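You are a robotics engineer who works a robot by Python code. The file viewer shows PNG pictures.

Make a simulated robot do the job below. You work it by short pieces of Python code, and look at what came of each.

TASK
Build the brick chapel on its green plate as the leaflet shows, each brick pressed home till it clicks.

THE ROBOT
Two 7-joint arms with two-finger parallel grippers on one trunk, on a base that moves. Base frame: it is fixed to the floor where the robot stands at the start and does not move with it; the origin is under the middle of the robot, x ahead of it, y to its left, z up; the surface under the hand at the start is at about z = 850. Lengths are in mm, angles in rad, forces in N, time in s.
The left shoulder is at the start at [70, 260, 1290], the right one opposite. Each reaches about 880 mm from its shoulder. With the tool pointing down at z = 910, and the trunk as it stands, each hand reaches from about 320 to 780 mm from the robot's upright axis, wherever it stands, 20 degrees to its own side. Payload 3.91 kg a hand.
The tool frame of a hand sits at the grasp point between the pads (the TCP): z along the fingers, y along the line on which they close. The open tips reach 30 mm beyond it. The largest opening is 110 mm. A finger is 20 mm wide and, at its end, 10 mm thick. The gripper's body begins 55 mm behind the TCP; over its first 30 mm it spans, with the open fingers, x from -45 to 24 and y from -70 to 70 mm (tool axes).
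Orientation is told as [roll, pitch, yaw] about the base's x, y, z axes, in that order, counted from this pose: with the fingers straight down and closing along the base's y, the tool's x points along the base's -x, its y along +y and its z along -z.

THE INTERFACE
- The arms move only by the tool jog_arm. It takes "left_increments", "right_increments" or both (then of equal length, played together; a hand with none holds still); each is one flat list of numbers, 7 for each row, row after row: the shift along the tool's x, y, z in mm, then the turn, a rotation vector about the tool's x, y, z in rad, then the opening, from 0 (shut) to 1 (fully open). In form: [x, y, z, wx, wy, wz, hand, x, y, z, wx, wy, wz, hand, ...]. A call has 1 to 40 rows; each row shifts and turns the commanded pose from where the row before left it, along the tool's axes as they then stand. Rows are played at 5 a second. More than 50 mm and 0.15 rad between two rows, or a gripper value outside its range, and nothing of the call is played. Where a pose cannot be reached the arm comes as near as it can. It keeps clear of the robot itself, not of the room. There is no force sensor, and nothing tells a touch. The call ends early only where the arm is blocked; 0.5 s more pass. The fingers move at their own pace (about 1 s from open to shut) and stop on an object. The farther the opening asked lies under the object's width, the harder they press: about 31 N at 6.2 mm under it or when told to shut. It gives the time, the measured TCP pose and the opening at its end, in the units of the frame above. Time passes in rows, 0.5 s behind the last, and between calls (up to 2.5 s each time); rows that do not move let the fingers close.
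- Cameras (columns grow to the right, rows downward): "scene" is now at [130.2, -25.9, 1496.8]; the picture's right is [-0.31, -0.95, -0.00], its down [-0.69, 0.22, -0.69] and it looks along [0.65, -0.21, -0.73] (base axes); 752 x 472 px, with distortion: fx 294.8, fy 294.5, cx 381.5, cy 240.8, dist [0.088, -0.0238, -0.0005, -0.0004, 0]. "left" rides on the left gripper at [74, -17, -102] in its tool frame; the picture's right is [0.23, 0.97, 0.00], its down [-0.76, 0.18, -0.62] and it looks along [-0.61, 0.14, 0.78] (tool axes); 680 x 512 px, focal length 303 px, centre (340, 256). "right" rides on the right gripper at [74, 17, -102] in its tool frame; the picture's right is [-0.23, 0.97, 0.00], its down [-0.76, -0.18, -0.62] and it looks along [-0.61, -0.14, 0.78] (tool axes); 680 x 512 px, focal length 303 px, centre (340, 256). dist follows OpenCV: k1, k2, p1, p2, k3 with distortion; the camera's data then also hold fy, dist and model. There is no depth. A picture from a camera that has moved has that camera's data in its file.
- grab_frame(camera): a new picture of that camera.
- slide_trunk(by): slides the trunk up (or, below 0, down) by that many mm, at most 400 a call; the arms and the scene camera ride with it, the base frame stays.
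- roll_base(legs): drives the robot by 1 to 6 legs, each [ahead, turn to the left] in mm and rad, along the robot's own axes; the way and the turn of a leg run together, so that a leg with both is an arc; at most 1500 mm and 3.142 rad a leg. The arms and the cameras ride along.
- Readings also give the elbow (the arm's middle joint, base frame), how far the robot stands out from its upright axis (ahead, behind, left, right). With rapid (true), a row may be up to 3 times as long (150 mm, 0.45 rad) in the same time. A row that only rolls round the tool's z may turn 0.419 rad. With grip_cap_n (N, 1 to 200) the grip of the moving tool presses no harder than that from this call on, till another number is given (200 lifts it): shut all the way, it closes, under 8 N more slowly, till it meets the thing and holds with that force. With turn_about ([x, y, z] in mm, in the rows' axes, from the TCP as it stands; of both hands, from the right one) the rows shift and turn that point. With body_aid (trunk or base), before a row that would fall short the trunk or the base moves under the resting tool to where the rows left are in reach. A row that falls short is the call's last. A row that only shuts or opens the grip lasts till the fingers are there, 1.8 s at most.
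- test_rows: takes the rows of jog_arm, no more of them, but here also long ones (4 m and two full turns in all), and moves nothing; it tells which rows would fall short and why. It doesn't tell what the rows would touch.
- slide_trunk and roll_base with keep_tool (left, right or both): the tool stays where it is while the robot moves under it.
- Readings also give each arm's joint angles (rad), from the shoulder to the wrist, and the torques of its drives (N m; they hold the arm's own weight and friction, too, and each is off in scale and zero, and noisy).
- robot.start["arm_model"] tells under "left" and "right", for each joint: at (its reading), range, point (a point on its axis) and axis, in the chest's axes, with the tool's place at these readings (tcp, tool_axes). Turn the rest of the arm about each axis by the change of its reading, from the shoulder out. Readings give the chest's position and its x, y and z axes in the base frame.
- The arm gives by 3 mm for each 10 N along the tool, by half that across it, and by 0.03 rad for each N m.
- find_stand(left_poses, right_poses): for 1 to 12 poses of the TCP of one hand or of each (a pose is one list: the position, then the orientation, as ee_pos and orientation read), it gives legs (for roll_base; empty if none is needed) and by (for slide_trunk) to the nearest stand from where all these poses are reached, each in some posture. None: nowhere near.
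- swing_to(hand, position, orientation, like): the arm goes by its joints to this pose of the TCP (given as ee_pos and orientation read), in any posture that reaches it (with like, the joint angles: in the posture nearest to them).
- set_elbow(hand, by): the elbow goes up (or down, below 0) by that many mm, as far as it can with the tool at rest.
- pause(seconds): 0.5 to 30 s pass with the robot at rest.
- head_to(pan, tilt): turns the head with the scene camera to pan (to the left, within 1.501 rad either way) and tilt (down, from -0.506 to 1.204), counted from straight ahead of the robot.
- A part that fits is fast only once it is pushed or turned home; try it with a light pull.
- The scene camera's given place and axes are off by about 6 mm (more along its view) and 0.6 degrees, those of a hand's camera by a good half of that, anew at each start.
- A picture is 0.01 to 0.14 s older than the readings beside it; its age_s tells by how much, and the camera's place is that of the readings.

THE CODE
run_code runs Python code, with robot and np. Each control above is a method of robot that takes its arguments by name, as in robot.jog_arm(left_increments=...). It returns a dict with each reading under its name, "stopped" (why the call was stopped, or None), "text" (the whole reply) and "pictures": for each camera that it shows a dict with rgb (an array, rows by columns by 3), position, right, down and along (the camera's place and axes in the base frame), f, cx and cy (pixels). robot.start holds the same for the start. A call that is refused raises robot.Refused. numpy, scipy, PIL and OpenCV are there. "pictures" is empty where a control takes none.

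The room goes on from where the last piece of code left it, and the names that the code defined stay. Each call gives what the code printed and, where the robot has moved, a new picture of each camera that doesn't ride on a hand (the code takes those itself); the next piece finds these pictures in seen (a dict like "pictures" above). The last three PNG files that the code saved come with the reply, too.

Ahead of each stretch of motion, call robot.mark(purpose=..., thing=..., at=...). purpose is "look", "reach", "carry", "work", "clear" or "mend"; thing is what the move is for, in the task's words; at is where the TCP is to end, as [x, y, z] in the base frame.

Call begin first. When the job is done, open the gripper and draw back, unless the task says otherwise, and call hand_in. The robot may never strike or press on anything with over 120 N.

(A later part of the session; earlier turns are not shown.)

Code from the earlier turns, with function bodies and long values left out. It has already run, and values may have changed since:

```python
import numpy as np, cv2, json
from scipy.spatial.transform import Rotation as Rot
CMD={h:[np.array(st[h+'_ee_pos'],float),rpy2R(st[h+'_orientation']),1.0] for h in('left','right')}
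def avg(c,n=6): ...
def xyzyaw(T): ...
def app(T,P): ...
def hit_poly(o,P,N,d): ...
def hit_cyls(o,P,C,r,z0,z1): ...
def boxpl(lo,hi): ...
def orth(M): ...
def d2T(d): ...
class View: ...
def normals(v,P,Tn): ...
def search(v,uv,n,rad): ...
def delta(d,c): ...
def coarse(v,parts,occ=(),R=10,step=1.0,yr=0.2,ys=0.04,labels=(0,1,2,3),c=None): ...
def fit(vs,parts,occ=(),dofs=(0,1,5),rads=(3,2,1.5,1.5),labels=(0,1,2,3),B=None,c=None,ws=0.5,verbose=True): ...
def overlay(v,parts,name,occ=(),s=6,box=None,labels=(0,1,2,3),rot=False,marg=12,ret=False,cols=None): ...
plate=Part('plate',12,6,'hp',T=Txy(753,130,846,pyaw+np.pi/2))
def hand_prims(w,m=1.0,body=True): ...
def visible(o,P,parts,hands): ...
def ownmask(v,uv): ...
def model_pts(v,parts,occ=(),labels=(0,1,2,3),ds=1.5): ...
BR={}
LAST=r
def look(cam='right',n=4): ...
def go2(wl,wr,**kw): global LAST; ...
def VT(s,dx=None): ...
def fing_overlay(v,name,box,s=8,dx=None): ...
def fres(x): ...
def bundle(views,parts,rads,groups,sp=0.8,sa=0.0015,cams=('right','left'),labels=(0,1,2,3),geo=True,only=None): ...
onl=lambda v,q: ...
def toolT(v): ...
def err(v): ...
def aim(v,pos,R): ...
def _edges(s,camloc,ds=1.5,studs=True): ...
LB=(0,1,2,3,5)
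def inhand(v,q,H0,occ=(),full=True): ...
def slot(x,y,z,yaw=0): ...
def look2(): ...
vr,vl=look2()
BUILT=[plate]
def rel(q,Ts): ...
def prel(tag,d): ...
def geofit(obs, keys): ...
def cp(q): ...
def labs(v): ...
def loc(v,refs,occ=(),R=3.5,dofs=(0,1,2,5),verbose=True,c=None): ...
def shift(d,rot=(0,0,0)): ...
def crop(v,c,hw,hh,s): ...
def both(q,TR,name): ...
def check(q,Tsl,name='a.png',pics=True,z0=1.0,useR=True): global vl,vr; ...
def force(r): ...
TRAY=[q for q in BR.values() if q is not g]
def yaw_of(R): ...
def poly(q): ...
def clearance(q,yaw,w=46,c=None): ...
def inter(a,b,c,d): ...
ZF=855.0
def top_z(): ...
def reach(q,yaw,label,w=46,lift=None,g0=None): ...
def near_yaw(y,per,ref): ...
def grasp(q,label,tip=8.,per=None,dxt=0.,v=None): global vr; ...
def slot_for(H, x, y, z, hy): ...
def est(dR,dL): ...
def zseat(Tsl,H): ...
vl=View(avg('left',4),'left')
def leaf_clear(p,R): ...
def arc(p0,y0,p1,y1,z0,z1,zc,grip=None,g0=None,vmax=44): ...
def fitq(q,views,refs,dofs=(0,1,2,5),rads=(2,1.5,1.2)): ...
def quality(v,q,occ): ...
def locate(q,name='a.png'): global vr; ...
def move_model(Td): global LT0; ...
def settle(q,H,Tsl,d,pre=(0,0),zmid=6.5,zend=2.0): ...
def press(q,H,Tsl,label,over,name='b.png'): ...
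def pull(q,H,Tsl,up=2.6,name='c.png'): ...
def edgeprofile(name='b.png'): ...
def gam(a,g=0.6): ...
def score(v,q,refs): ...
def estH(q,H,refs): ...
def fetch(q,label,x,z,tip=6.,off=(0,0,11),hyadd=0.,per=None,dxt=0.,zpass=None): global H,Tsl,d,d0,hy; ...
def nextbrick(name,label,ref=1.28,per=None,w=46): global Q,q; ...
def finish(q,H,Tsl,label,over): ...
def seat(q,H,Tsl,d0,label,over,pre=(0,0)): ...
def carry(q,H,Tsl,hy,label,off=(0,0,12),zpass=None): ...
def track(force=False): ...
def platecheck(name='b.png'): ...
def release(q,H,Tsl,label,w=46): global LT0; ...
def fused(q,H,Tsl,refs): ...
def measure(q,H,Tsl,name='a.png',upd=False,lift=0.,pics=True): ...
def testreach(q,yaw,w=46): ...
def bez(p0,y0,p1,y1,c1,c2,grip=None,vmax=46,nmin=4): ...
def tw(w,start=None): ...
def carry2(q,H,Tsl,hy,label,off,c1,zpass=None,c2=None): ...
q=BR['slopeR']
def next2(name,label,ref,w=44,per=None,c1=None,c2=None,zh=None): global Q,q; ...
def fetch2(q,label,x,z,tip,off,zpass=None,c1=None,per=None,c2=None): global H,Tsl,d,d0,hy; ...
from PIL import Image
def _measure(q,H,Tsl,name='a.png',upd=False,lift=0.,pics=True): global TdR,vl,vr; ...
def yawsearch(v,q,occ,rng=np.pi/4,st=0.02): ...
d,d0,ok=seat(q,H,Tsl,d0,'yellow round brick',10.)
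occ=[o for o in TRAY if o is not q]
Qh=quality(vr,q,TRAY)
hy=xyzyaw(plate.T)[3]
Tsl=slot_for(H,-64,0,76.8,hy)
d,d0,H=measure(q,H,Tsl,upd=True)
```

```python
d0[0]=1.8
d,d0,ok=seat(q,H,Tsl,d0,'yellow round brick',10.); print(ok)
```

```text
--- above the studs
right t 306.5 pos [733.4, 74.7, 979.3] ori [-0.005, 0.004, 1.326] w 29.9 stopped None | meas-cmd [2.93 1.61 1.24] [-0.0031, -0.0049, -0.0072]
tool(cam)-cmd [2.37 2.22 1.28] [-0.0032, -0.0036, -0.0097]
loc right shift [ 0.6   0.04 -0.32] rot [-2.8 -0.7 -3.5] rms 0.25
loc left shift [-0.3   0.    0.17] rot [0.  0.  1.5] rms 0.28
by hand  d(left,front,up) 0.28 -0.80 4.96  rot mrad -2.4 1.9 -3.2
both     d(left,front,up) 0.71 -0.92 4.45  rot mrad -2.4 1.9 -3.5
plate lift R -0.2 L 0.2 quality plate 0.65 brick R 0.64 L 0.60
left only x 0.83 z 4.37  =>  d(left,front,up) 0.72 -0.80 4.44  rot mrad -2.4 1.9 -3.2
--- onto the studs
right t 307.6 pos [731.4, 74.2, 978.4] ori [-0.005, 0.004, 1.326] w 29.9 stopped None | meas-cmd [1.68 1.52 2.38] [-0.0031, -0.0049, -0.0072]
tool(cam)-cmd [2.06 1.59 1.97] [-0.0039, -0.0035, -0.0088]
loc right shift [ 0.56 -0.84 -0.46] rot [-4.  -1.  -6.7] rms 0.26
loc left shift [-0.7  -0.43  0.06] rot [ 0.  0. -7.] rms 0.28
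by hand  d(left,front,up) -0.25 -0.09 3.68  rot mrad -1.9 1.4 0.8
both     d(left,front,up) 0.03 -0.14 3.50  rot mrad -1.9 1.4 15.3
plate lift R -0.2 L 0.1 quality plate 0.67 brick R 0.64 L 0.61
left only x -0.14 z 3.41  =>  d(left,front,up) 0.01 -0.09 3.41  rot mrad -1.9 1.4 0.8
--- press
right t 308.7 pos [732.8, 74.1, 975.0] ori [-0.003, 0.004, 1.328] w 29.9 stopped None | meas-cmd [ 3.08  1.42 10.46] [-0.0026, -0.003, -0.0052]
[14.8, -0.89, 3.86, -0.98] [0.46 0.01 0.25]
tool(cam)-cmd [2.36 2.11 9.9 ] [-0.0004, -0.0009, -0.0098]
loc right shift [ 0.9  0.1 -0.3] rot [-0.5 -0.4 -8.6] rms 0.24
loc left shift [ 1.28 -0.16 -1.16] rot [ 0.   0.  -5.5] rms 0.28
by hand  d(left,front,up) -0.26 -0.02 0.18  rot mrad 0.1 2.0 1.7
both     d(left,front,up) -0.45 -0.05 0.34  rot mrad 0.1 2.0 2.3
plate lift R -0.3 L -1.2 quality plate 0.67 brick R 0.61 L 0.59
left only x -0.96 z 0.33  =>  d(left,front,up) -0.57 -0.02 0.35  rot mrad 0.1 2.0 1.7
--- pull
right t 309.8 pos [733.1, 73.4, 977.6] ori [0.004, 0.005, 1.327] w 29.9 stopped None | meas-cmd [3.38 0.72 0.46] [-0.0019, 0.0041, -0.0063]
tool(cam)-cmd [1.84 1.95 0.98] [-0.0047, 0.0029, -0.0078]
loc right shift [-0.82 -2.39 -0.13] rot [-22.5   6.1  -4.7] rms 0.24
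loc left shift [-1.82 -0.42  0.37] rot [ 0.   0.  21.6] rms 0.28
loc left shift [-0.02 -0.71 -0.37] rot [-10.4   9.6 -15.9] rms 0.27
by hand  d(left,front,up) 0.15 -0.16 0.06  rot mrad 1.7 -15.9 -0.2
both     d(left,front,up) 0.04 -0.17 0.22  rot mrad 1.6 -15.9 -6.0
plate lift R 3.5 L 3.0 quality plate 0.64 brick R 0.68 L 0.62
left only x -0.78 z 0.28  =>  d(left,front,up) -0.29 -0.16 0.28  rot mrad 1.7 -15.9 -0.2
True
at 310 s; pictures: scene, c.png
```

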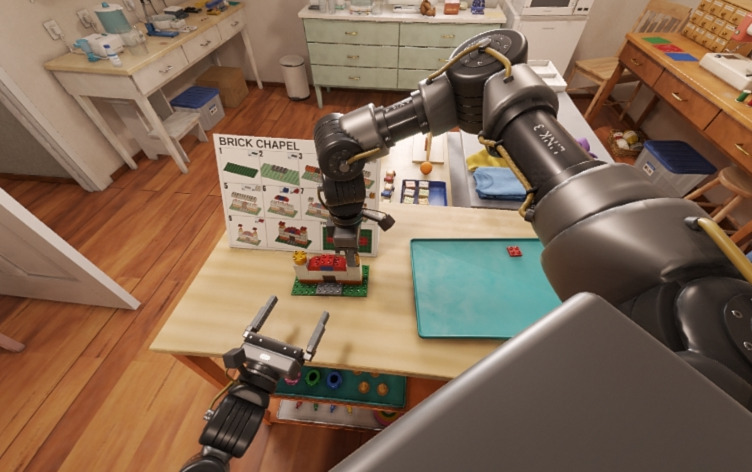

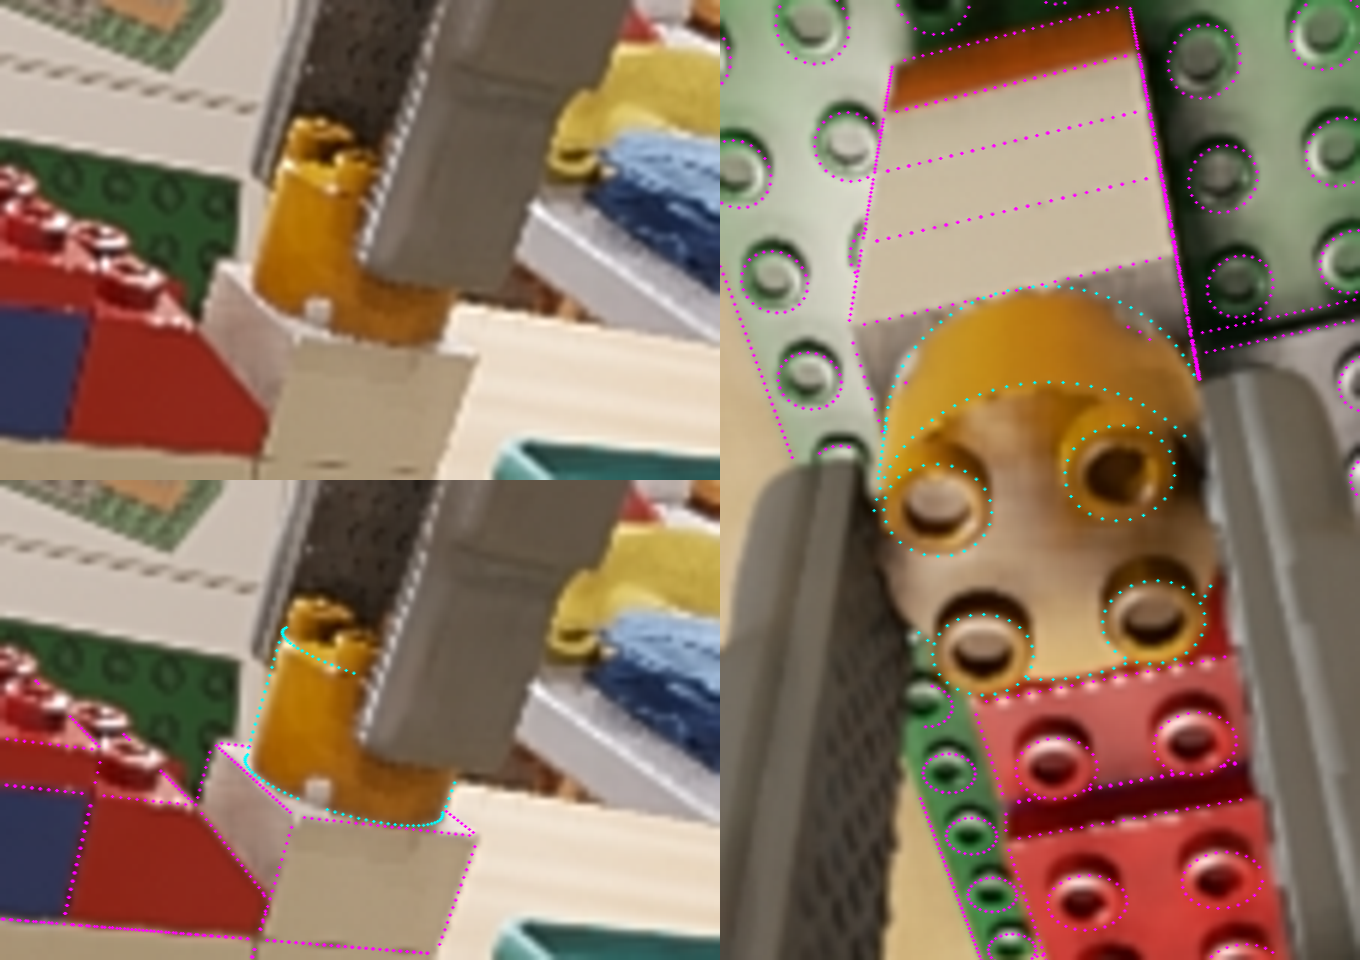

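```python
release(q,H,Tsl,'yellow round brick')
next2('redpA','red 2x2 plate',1.35,w=44,zh=ZF+52,c2=np.r_[BR['redpA'].T[:2,3],907]+np.array([0,80,55]))
```

```text
right t 311.4 pos [731.3, 74.2, 996.1] ori [0.001, 0.002, 1.325] w 45.9 stopped None | meas-cmd [1.58 1.52 1.27] [0.0003, 0.0004, -0.0083]
plate now [745.9877, 135.8706, 850.1343, 1.3277]
hand yaw 1.43 ((99, ''), 11.8)
15 every row is in reach leaf 102
right t 315.0 pos [736.5, -377.1, 907.4] ori [0.001, 0.001, 1.42] w 44.1 stopped None | meas-cmd [-0.83 -0.01  0.4 ] [-0.0008, 0.0011, -0.0064]
tool(cam)-cmd [-1.54  0.79 -0.19] [-0.0009, 0.0009, -0.006]
fit redpA xyz [ 737.72 -377.4   853.67] yaw -0.1438 n 244 w 124 rms 0.22 sd [0.05 0.12 0.24 0.08]
moved [ 0.38 -0.31 -1.33] quality 0.86
[1.677, 1.379, -2.182, 1.517, -1.068, 0.047, 0.639] [ 737.72 -377.4   853.67   -0.14]
loc left shift [ 0.24  0.37 -0.01] rot [ 0.   0.  -0.2] rms 0.27
left cam minus model [0.76 1.73 1.14] quality {'redpB': 0.75, 'yellowL': 0.62, 'yellowR': 0.48}
plate off model [0.36 0.23 0.  ] -0.0022
((99, ''), 11.4)
at 315 s; pictures: scene, a.png, b.png
```

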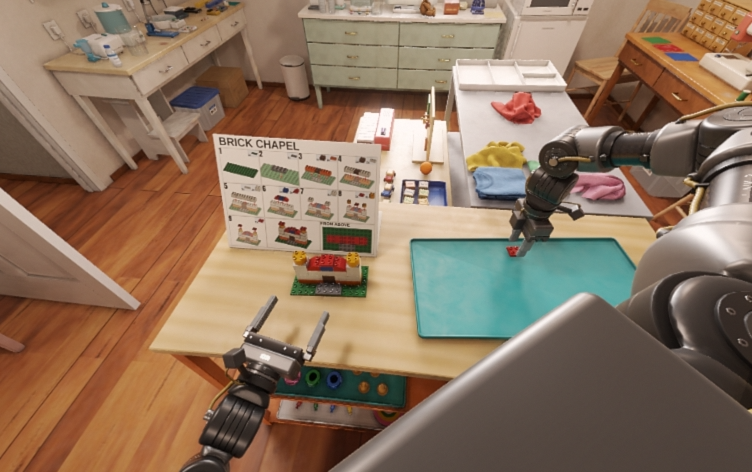

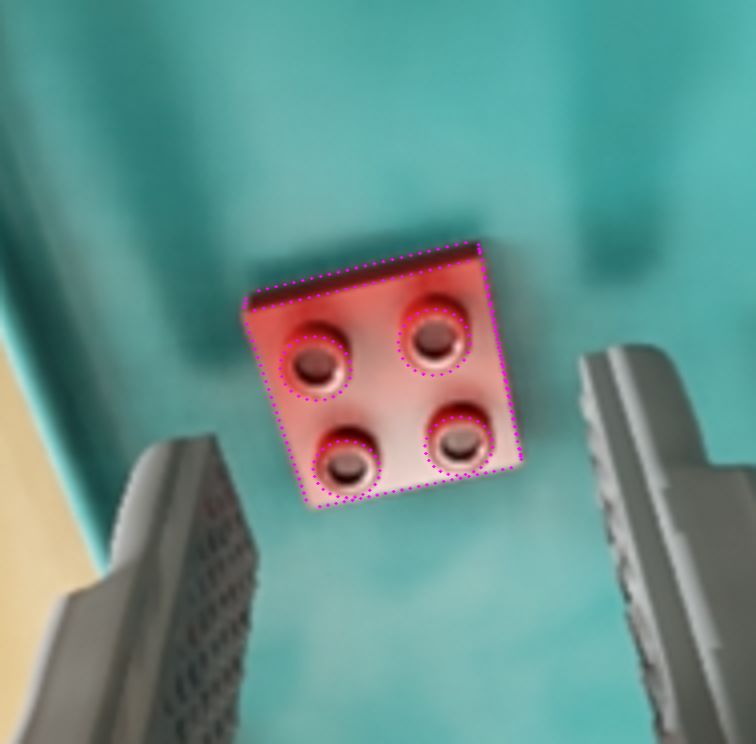

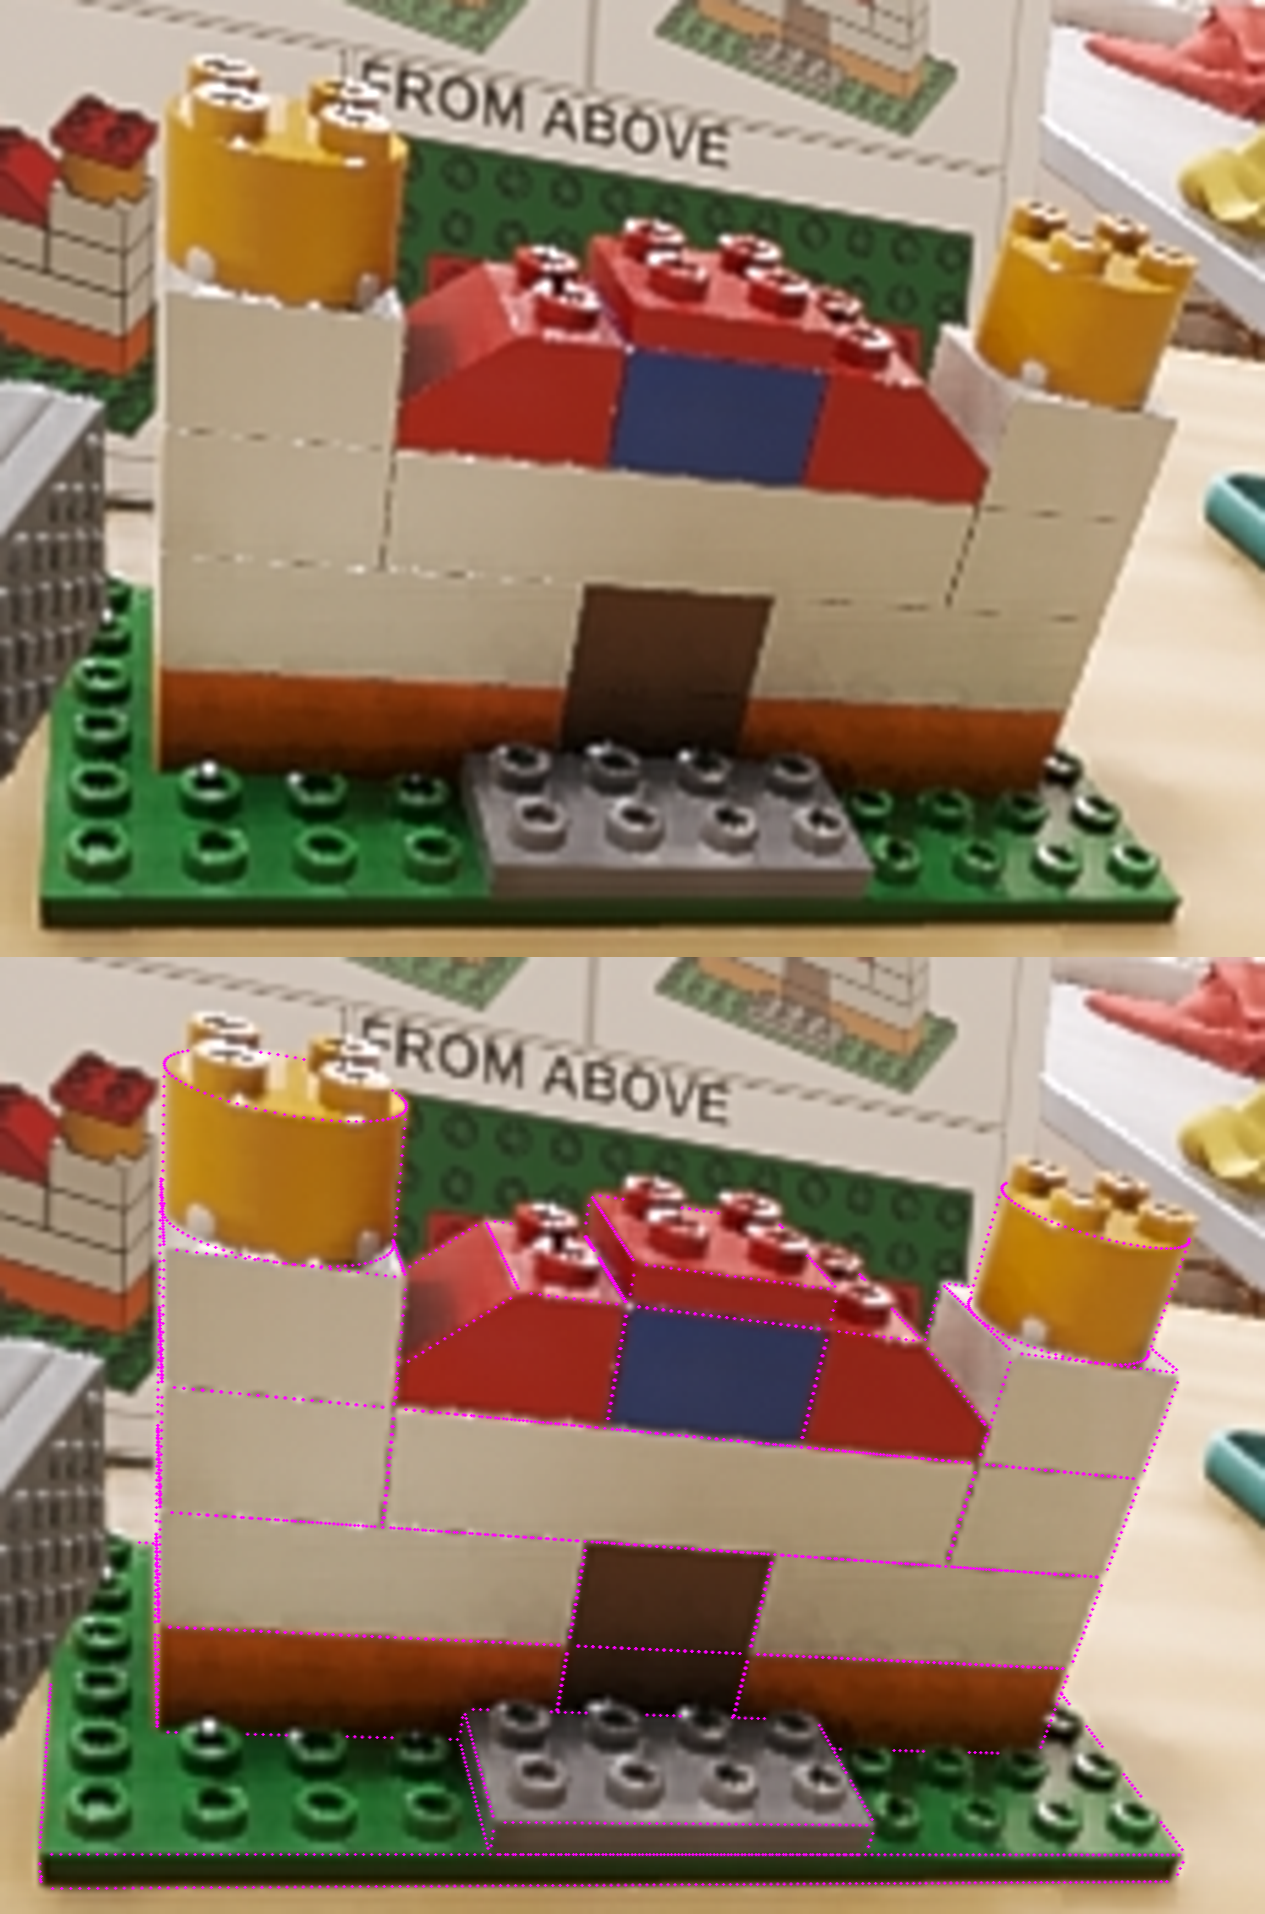

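```python
H=grasp(q,'red 2x2 plate',2.4); print(LAST['right_grip_width'],H[:3,3]); overlay(vr,[q],'b.png',TRAY,s=4,marg=60)
assert 29<LAST['right_grip_width']<33 and LAST['right_ee_pos'][2]<888.2
hy=xyzyaw(plate.T)[3]; Tsl=slot_for(H,64,0,96.0,hy)
carry2(q,H,Tsl,hy,'red 2x2 plate',(0,0,11),CMD['right'][0]+np.array([0,90,125]),c2=app(plate.T,[[-90,0,0]])[0]*[1,1,0]+[0,0,1035])
d,d0,H=measure(q,H,Tsl,upd=True)
```

```text
right t 316.8 pos [739.5, -377.5, 887.7] ori [0.002, -0.002, 1.429] w 30.7 stopped None | meas-cmd [0.74 0.62 1.44] [0.0014, 0.0026, -0.0039]
tool(cam)-cmd [-0.56  0.76  0.58] [-0.0014, 0.0015, -0.0049]
in hand [ 0.27  0.46 33.29] rot [0.0, 0.0, -0.0002] rms 0.24
30.7 [ 0.27  0.46 33.29]
22 every row is in reach leaf 95
right t 321.8 pos [765.0, 199.6, 997.9] ori [-0.001, 0.0, 1.324] w 30.7 stopped None | meas-cmd [3.1  1.25 0.97] [0.0018, -0.002, -0.0034]
tool(cam)-cmd [2.94 1.87 0.51] [-0.0005, 0.0018, -0.0059]
loc right shift [ 0.22 -0.1  -0.32] rot [-0.3  3.9 -6. ] rms 0.29
loc left shift [-0.18 -0.46  0.05] rot [ 0.   0.  -3.5] rms 0.29
H grasp [ 0.27  0.62 33.29] search [ 1.17  0.62 31.79] fit [ 1.3   0.62 31.96]
by hand  d(left,front,up) 1.51 -1.06 13.55  rot mrad -1.6 1.9 0.0
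both     d(left,front,up) 1.54 -0.83 13.63  rot mrad -1.6 1.9 -10.7
plate lift R -0.4 L 0.1 quality plate 0.58 brick R 0.63 L 0.85
left only x 1.42 z 13.55  =>  d(left,front,up) 1.50 -1.06 13.56  rot mrad -1.6 1.9 0.0
at 322 s; pictures: scene, b.png, a.png
```

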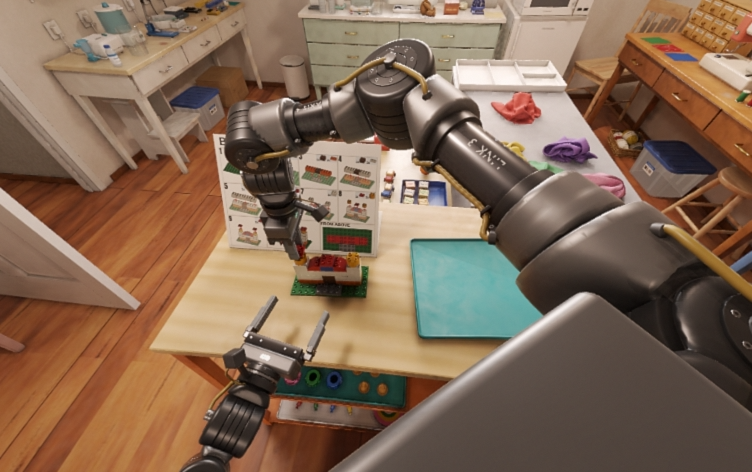

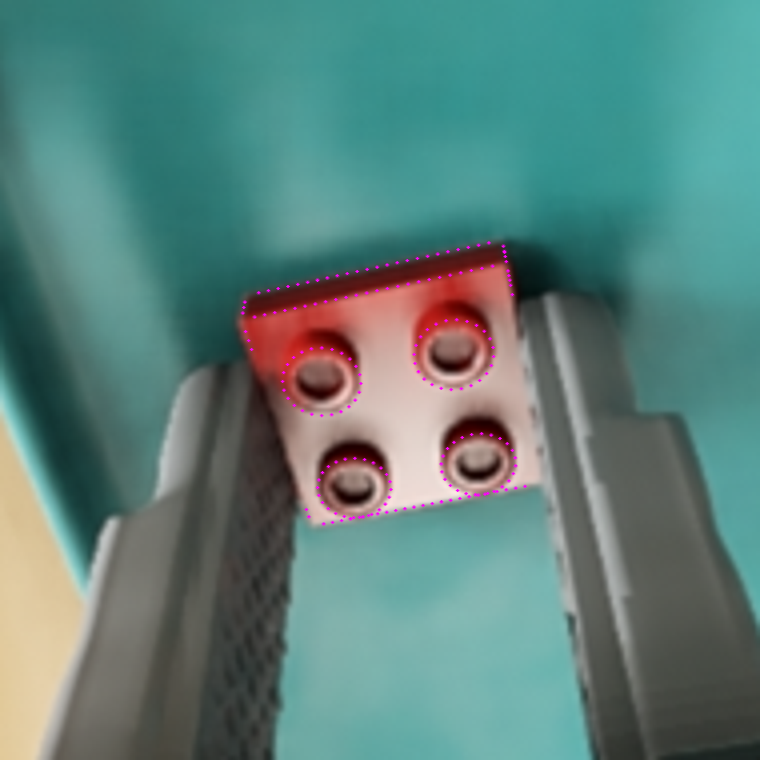

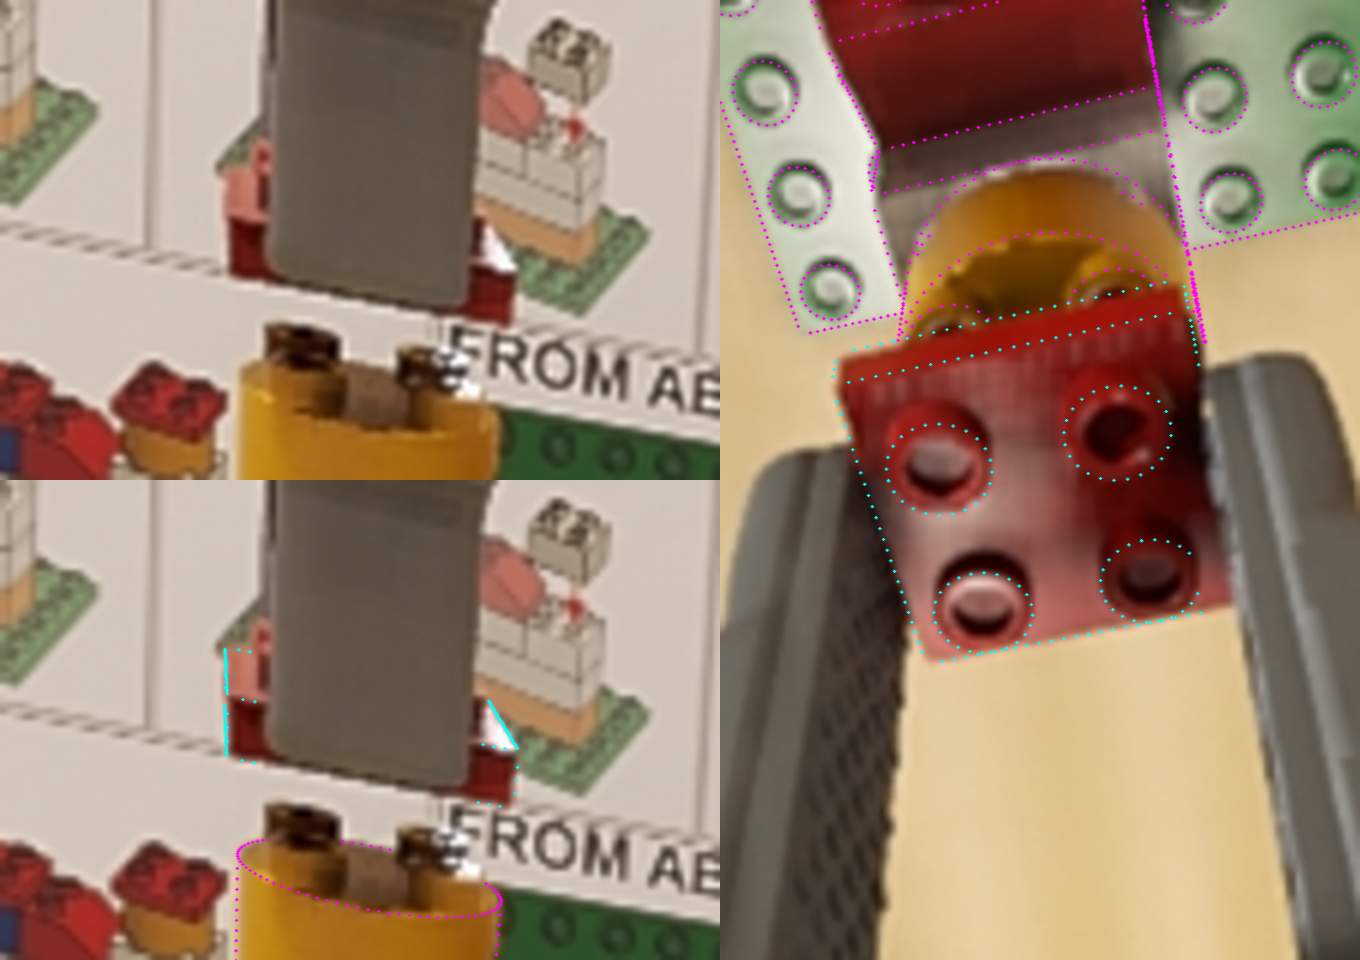

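```python
d,d0,ok=seat(q,H,Tsl,d0,'red 2x2 plate',10.); print(ok)
```

```text
--- above the studs
right t 322.8 pos [765.0, 199.6, 991.4] ori [-0.001, 0.0, 1.324] w 30.7 stopped None | meas-cmd [4.48 2.45 2.13] [0.0018, -0.002, -0.0034]
tool(cam)-cmd [2.7  1.45 1.08] [0.0009, 0.0013, -0.0048]
loc right shift [-0.27 -0.55 -0.57] rot [-0.1  4.6 -5.4] rms 0.28
loc left shift [-0.17 -0.5   0.06] rot [ 0.   0.  -2.9] rms 0.29
by hand  d(left,front,up) 0.16 -0.24 6.70  rot mrad -2.5 0.4 0.6
both     d(left,front,up) 0.32 -0.25 6.52  rot mrad -2.5 0.3 2.0
plate lift R -0.6 L 0.1 quality plate 0.57 brick R 0.66 L 0.75
left only x 0.20 z 6.49  =>  d(left,front,up) 0.27 -0.24 6.54  rot mrad -2.5 0.4 0.6
--- onto the studs
right t 323.9 pos [764.3, 198.5, 988.7] ori [0.0, 0.003, 1.326] w 30.7 stopped None | meas-cmd [4.02 1.51 3.57] [-0.0009, -0.0003, -0.0014]
tool(cam)-cmd [3.12 2.6  3.21] [-0.0012, 0.0002, -0.0045]
loc right shift [0.65 0.15 0.65] rot [-2.6  0.5 -2.3] rms 0.26
loc left shift [-0.06  0.09 -0.02] rot [ 0.   0.  -1.1] rms 0.28
by hand  d(left,front,up) 0.05 -0.20 3.57  rot mrad 0.5 0.8 -2.2
both     d(left,front,up) -0.10 -0.19 3.53  rot mrad 0.5 0.8 2.1
plate lift R 0.5 L -0.0 quality plate 0.58 brick R 0.59 L 0.83
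left only x -0.17 z 3.45  =>  d(left,front,up) -0.09 -0.20 3.52  rot mrad 0.5 0.8 -2.2
--- press
right t 325.0 pos [761.2, 198.7, 984.3] ori [-0.003, -0.003, 1.323] w 30.7 stopped None | meas-cmd [ 0.92  1.71 10.  ] [0.0042, -0.0046, -0.0044]
[14.5, -0.4, 3.02, -0.6] [0.53 0.02 0.22]
tool(cam)-cmd [ 2.23  1.53 10.43] [0.0014, -0.0031, -0.0055]
loc right shift [-0.06 -0.64  0.36] rot [-0.8 -2.  -0.3] rms 0.25
loc left shift [ 0.69  0.62 -0.52] rot [0.  0.  0.7] rms 0.29
by hand  d(left,front,up) 0.09 -0.51 0.09  rot mrad 0.0 -0.2 -5.3
both     d(left,front,up) -0.25 -0.61 0.20  rot mrad 0.0 -0.2 1.0
plate lift R 0.3 L -0.5 quality plate 0.60 brick R 0.58 L 0.53
left only x -0.55 z -0.05  =>  d(left,front,up) -0.35 -0.51 0.27  rot mrad 0.0 -0.2 -5.3
--- pull
right t 326.0 pos [763.9, 199.1, 988.2] ori [0.0, -0.002, 1.322] w 30.7 stopped None | meas-cmd [3.62 2.11 1.3 ] [0.0039, -0.0015, -0.0054]
tool(cam)-cmd [3.46 1.75 0.55] [0.0032, 0.0001, -0.0049]
loc right shift [ 0.8  -0.08 -0.48] rot [ 4.1  1.1 -5.1] rms 0.28
loc left shift [-1.05  1.06 -0.04] rot [  0.    0.  -31.8] rms 0.29
loc left shift [ 0.6   0.26 -0.27] rot [11.1 -3.5 15.9] rms 0.29
by hand  d(left,front,up) 0.29 -0.09 1.19  rot mrad -0.7 2.8 0.2
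both     d(left,front,up) 0.29 -0.14 0.98  rot mrad -0.7 2.8 20.1
plate lift R 2.0 L 2.6 quality plate 0.64 brick R 0.55 L 0.79
left only x 0.16 z 0.73  =>  d(left,front,up) 0.32 -0.09 0.90  rot mrad -0.7 2.8 0.2
True
at 326 s; pictures: scene, c.png
```

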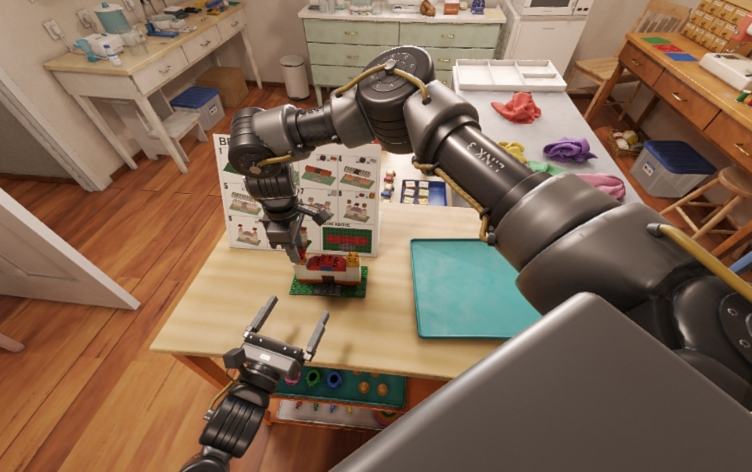

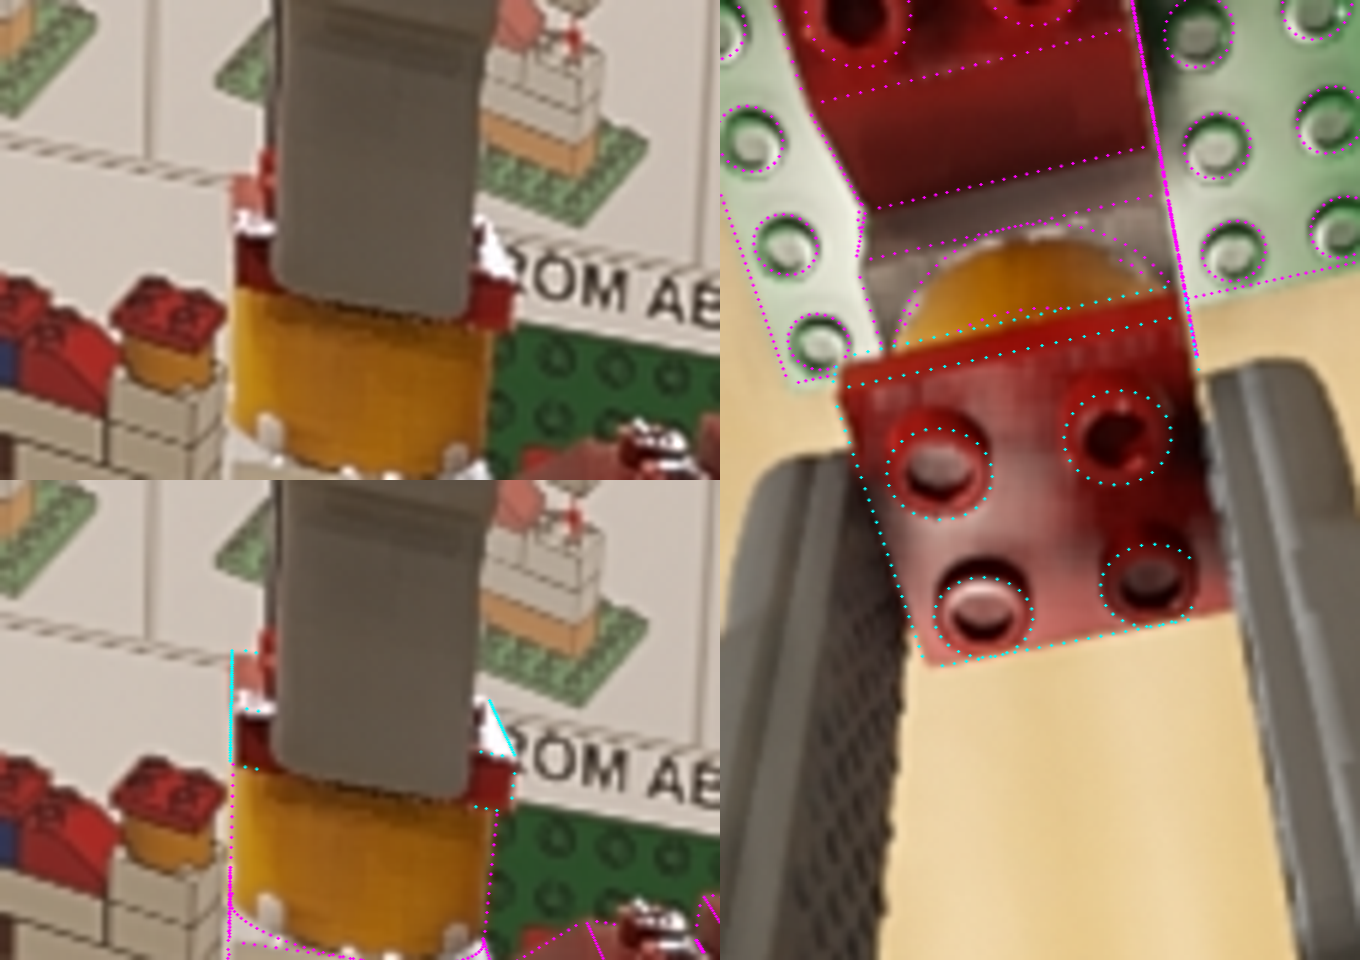

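```python
release(q,H,Tsl,'red 2x2 plate')
next2('redpC','red 2x2 plate',1.2,w=44,zh=ZF+52,c1=CMD['right'][0]+np.array([-35,-220,40]),c2=np.r_[BR['redpC'].T[:2,3],907]+np.array([120,170,50]))
def gaps(names=None):
    v=vl; 
    for b in BUILT:
        if b is plate or (names and b.name not in names): continue
        T0=b.T.copy(); refs=[x for x in BUILT if x is not b]
        try:
            fitq(b,[v],refs,dofs=(0,2),rads=(1.5,1.2)); print(b.name,rel(b,T0)[[0,2]].round(2),round(quality(v,b,refs),2))
        except Exception as e: print(b.name,e)
        b.T=T0
```

```text
right t 327.5 pos [762.5, 199.2, 1002.4] ori [0.0, 0.003, 1.322] w 45.6 stopped None | meas-cmd [2.22 2.21 1.37] [-0.0009, -0.0003, -0.0054]
plate now [746.542, 135.5421, 850.1343, 1.3227]
hand yaw 1.10 ((99, ''), 16.7)
26 every row is in reach leaf 100
right t 333.1 pos [533.4, -584.5, 907.7] ori [0.004, 0.004, 1.088] w 43.8 stopped None | meas-cmd [-0.98  1.52  0.7 ] [-0.0017, 0.0054, -0.0091]
tool(cam)-cmd [-1.21  1.68  0.86] [-0.001, 0.0059, -0.0071]
fit redpC xyz [ 536.68 -586.52  853.92] yaw 1.1067 n 244 w 114 rms 0.25 sd [0.1  0.13 0.31 0.09]
moved [ 2.29 -0.5  -1.08] quality 0.80
[1.452, 1.929, -2.004, 1.424, -1.04, 0.115, 0.342] [ 536.68 -586.52  853.92    1.11]
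loc left shift [-1.62  0.08  0.16] rot [0.  0.  4.9] rms 0.29
left cam minus model [-0.73  1.4   1.48] quality {'yellowL': 0.64, 'yellowR': 0.47, 'redpA': 0.67}
plate off model [-1.13 -0.1   0.  ] 0.0032
((99, ''), 16.9)
at 333 s; pictures: scene, a.png
```

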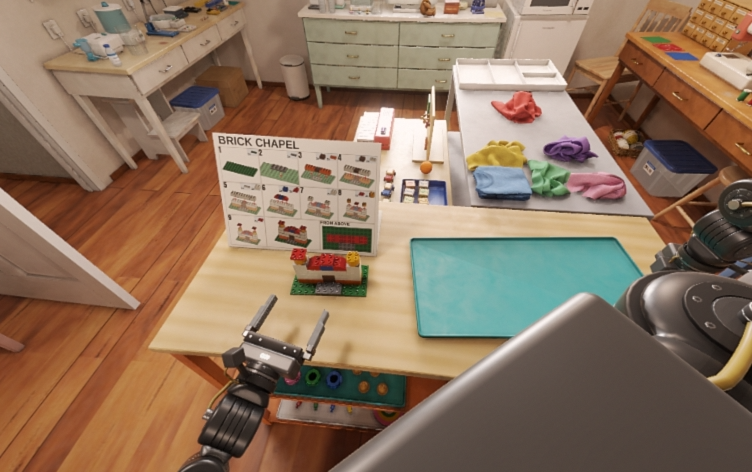

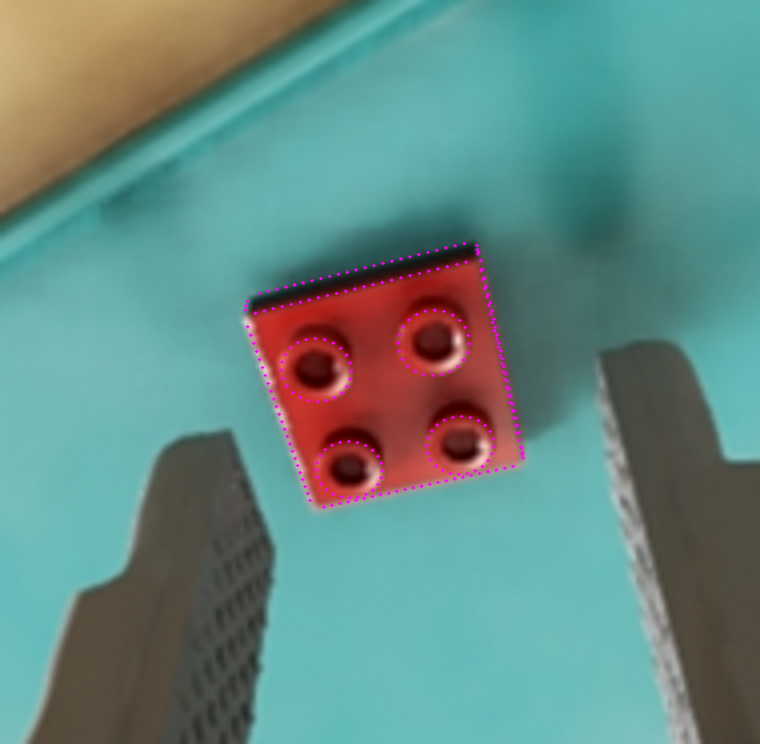

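```python
platecheck('b.png')
im=avg('left')['rgb']; c=im[70:270,200:430]; Image.fromarray(cv2.resize(c,None,fx=5.5,fy=5.5,interpolation=cv2.INTER_CUBIC)).save('c.png')
```

```text
loc left shift [-0.07  0.1   0.05] rot [0.  0.  0.7] rms 0.29
left cam minus model [-0.8   1.5   1.53] quality {'yellowL': 0.5, 'yellowR': 0.47, 'redpA': 0.67}
plate off model [-1.2 -0.   0. ] 0.0039
at 333 s; pictures: c.png
```

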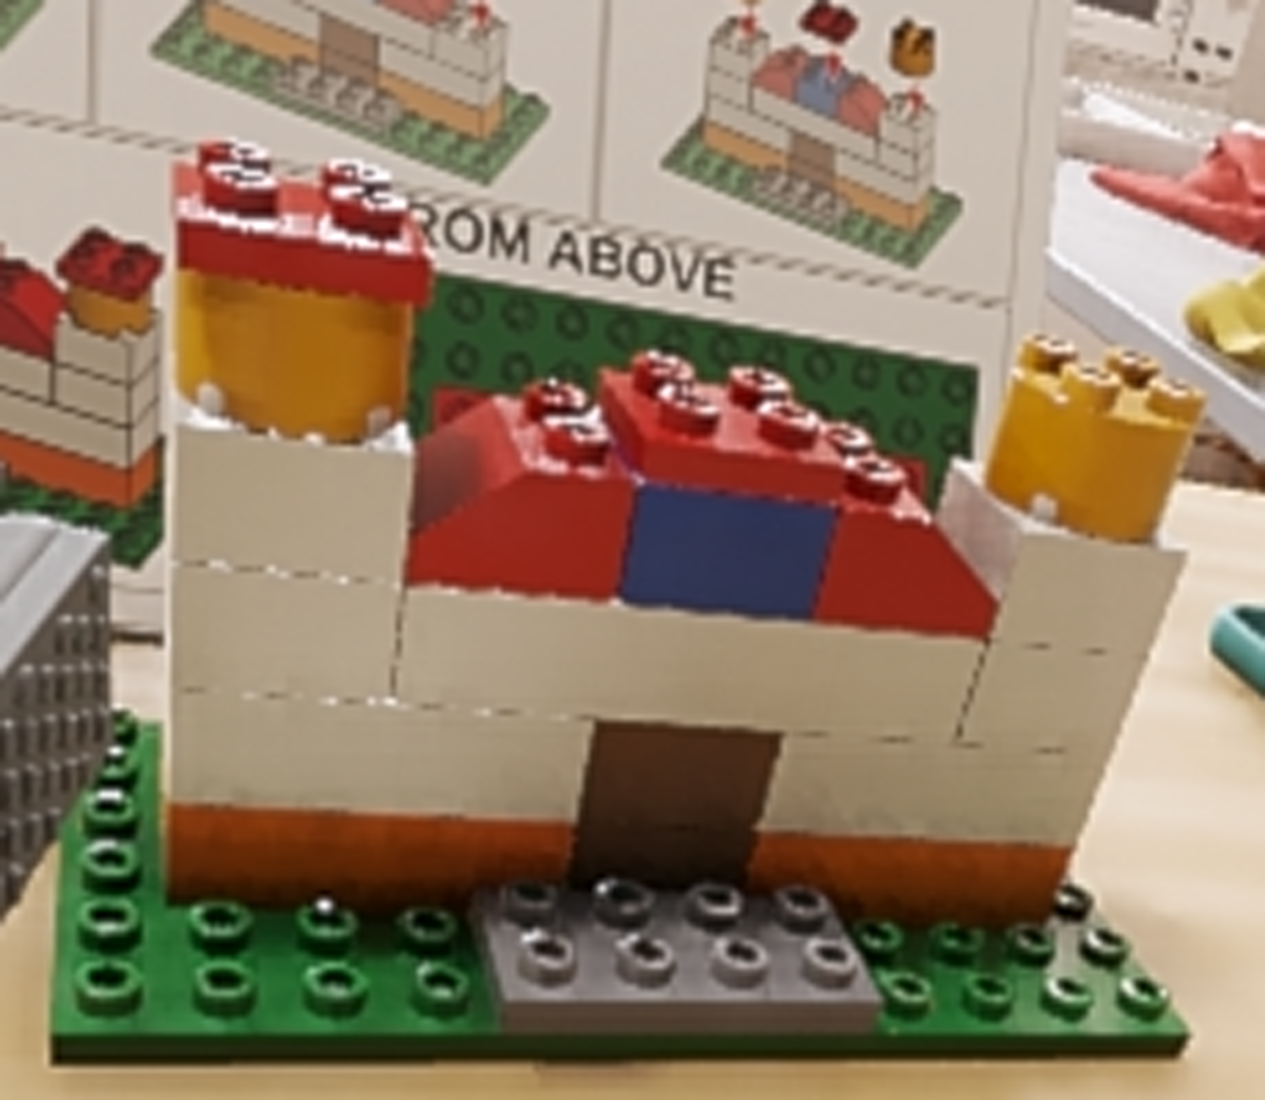

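```python
gaps(['slopeL','blue','slopeR','white22c','white22d','redpB','yellowL','yellowR','redpA'])
H=grasp(q,'red 2x2 plate',2.5); print(LAST['right_grip_width'],H[:3,3]); overlay(vr,[q],'b.png',TRAY,s=4,marg=60)
assert 29<LAST['right_grip_width']<33 and LAST['right_ee_pos'][2]<888.2
hy=xyzyaw(plate.T)[3]; Tsl=slot_for(H,-64,0,96.0,hy)
carry2(q,H,Tsl,hy,'red 2x2 plate',(0,0,11),CMD['right'][0]+np.array([110,150,100]),zpass=957)
d,d0,H=measure(q,H,Tsl,upd=True)
```

```text
slopeL [0.26 0.17] 0.73
blue [-0.06  0.09] 0.93
slopeR [-0.   -0.01] 0.73
white22c [-0.26 -0.03] 0.57
white22d [ 0.3  -0.23] 0.69
redpB [-0.02 -0.02] 0.71
yellowL [-0.57  0.24] 0.83
yellowR [ 0.06 -0.56] 0.54
redpA [-0.16  0.25] 0.72
right t 335.0 pos [535.2, -584.7, 887.8] ori [-0.004, 0.0, 1.107] w 31.0 stopped None | meas-cmd [-2.25  3.27  2.24] [-0.0027, 0.0023, -0.0068]
tool(cam)-cmd [-2.09  1.61  2.06] [-0.0043, 0.0033, -0.007]
in hand [ 0.96  0.38 32.95] rot [-0.0, 0.0, 0.0088] rms 0.26
31.0 [ 0.96  0.38 32.95]
25 every row is in reach leaf 105
right t 340.6 pos [734.5, 75.0, 998.6] ori [0.003, -0.003, 1.318] w 31.0 stopped None | meas-cmd [3.08 0.45 2.01] [0.0056, 0.0012, -0.0135]
tool(cam)-cmd [2.93 1.32 0.26] [0.0074, -0.0004, -0.0114]
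loc right shift [-0.34  0.51 -1.04] rot [-0.9 -0.4  6.3] rms 0.27
loc left shift [-0.12 -0.17  0.08] rot [ 0.   0.  -0.8] rms 0.29
H grasp [ 0.96  0.62 32.95] search [ 1.26  0.62 31.95] fit [ 1.25  0.62 31.99]
by hand  d(left,front,up) 1.55 -2.29 13.51  rot mrad 2.6 -5.8 -17.6
both     d(left,front,up) 1.58 -2.16 13.52  rot mrad 2.6 -5.8 -9.6
plate lift R -1.0 L 0.1 quality plate 0.64 brick R 0.69 L 0.66
left only x 0.88 z 13.29  =>  d(left,front,up) 1.38 -2.29 13.44  rot mrad 2.6 -5.8 -17.6
at 341 s; pictures: scene, b.png, a.png
```

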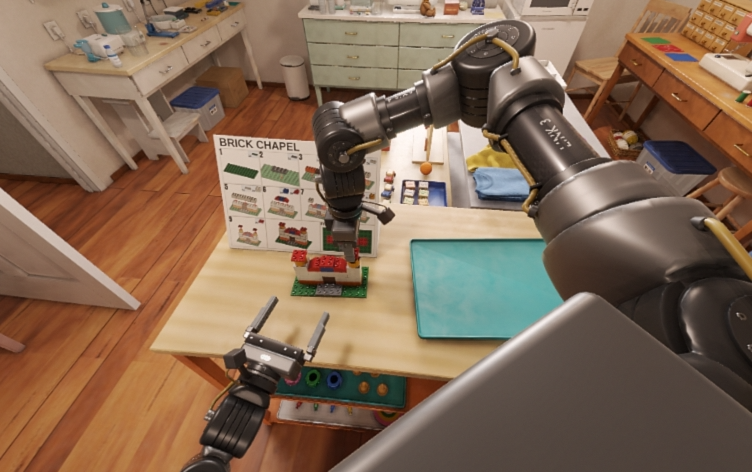

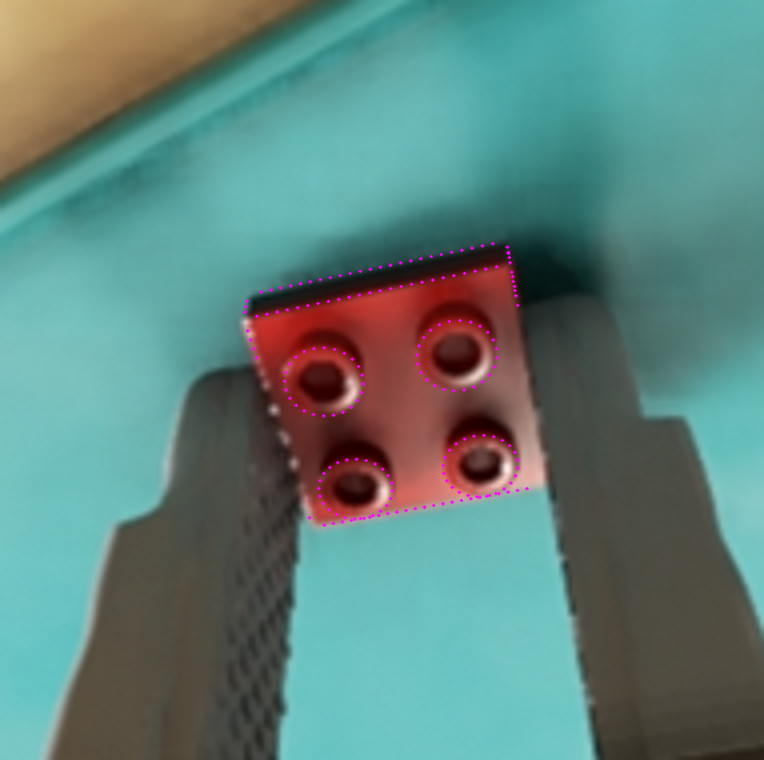

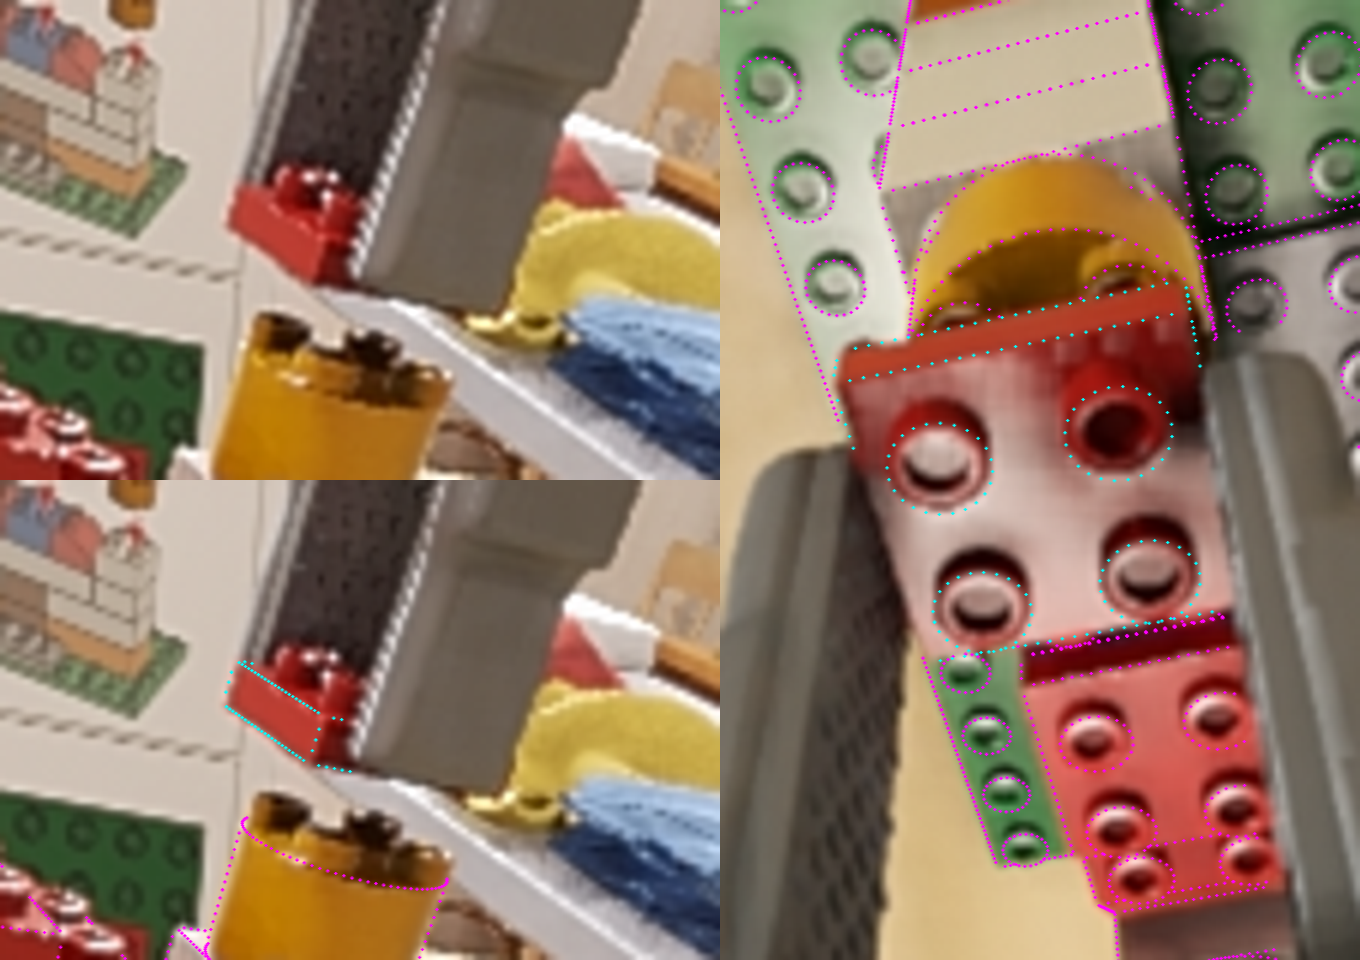

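```python
d,d0,ok=seat(q,H,Tsl,d0,'red 2x2 plate',10.); print(ok)
```

```text
--- above the studs
right t 341.7 pos [732.6, 74.9, 990.9] ori [0.001, 0.0, 1.344] w 31.0 stopped None | meas-cmd [3.74 1.13 1.85] [0.0022, 0.0, -0.0051]
tool(cam)-cmd [1.83 1.91 1.81] [0.0021, 0.0004, -0.0071]
loc right shift [-1.45  0.38  0.03] rot [-2.8  1.   5.6] rms 0.27
loc left shift [-0.23 -0.24  0.18] rot [ 0.   0.  -0.8] rms 0.29
by hand  d(left,front,up) 0.47 0.19 6.32  rot mrad 1.1 -2.7 4.9
both     d(left,front,up) 0.56 0.22 5.93  rot mrad 1.1 -2.7 7.7
plate lift R 0.2 L 0.2 quality plate 0.65 brick R 0.65 L 0.52
left only x -0.19 z 5.70  =>  d(left,front,up) 0.35 0.19 5.90  rot mrad 1.1 -2.7 4.9
--- onto the studs
right t 342.8 pos [730.5, 74.4, 988.8] ori [0.0, 0.0, 1.344] w 31.0 stopped None | meas-cmd [1.56 0.94 3.25] [0.002, -0.001, -0.0051]
tool(cam)-cmd [1.17 1.08 3.69] [0.0027, -0.0007, -0.0072]
loc right shift [-1.08 -0.06  0.16] rot [-2.1  1.4  6.6] rms 0.25
loc left shift [ 0.31 -0.32 -0.19] rot [ 0.   0.  -1.6] rms 0.29
by hand  d(left,front,up) -0.34 1.05 4.60  rot mrad -0.4 -3.0 3.8
both     d(left,front,up) -0.16 1.12 4.23  rot mrad -0.4 -3.0 6.9
plate lift R 0.3 L -0.2 quality plate 0.65 brick R 0.64 L 0.65
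left only x -0.91 z 4.00  =>  d(left,front,up) -0.38 1.05 4.20  rot mrad -0.4 -3.0 3.8
NOT LINED UP
False
at 343 s; pictures: scene, a.png
```

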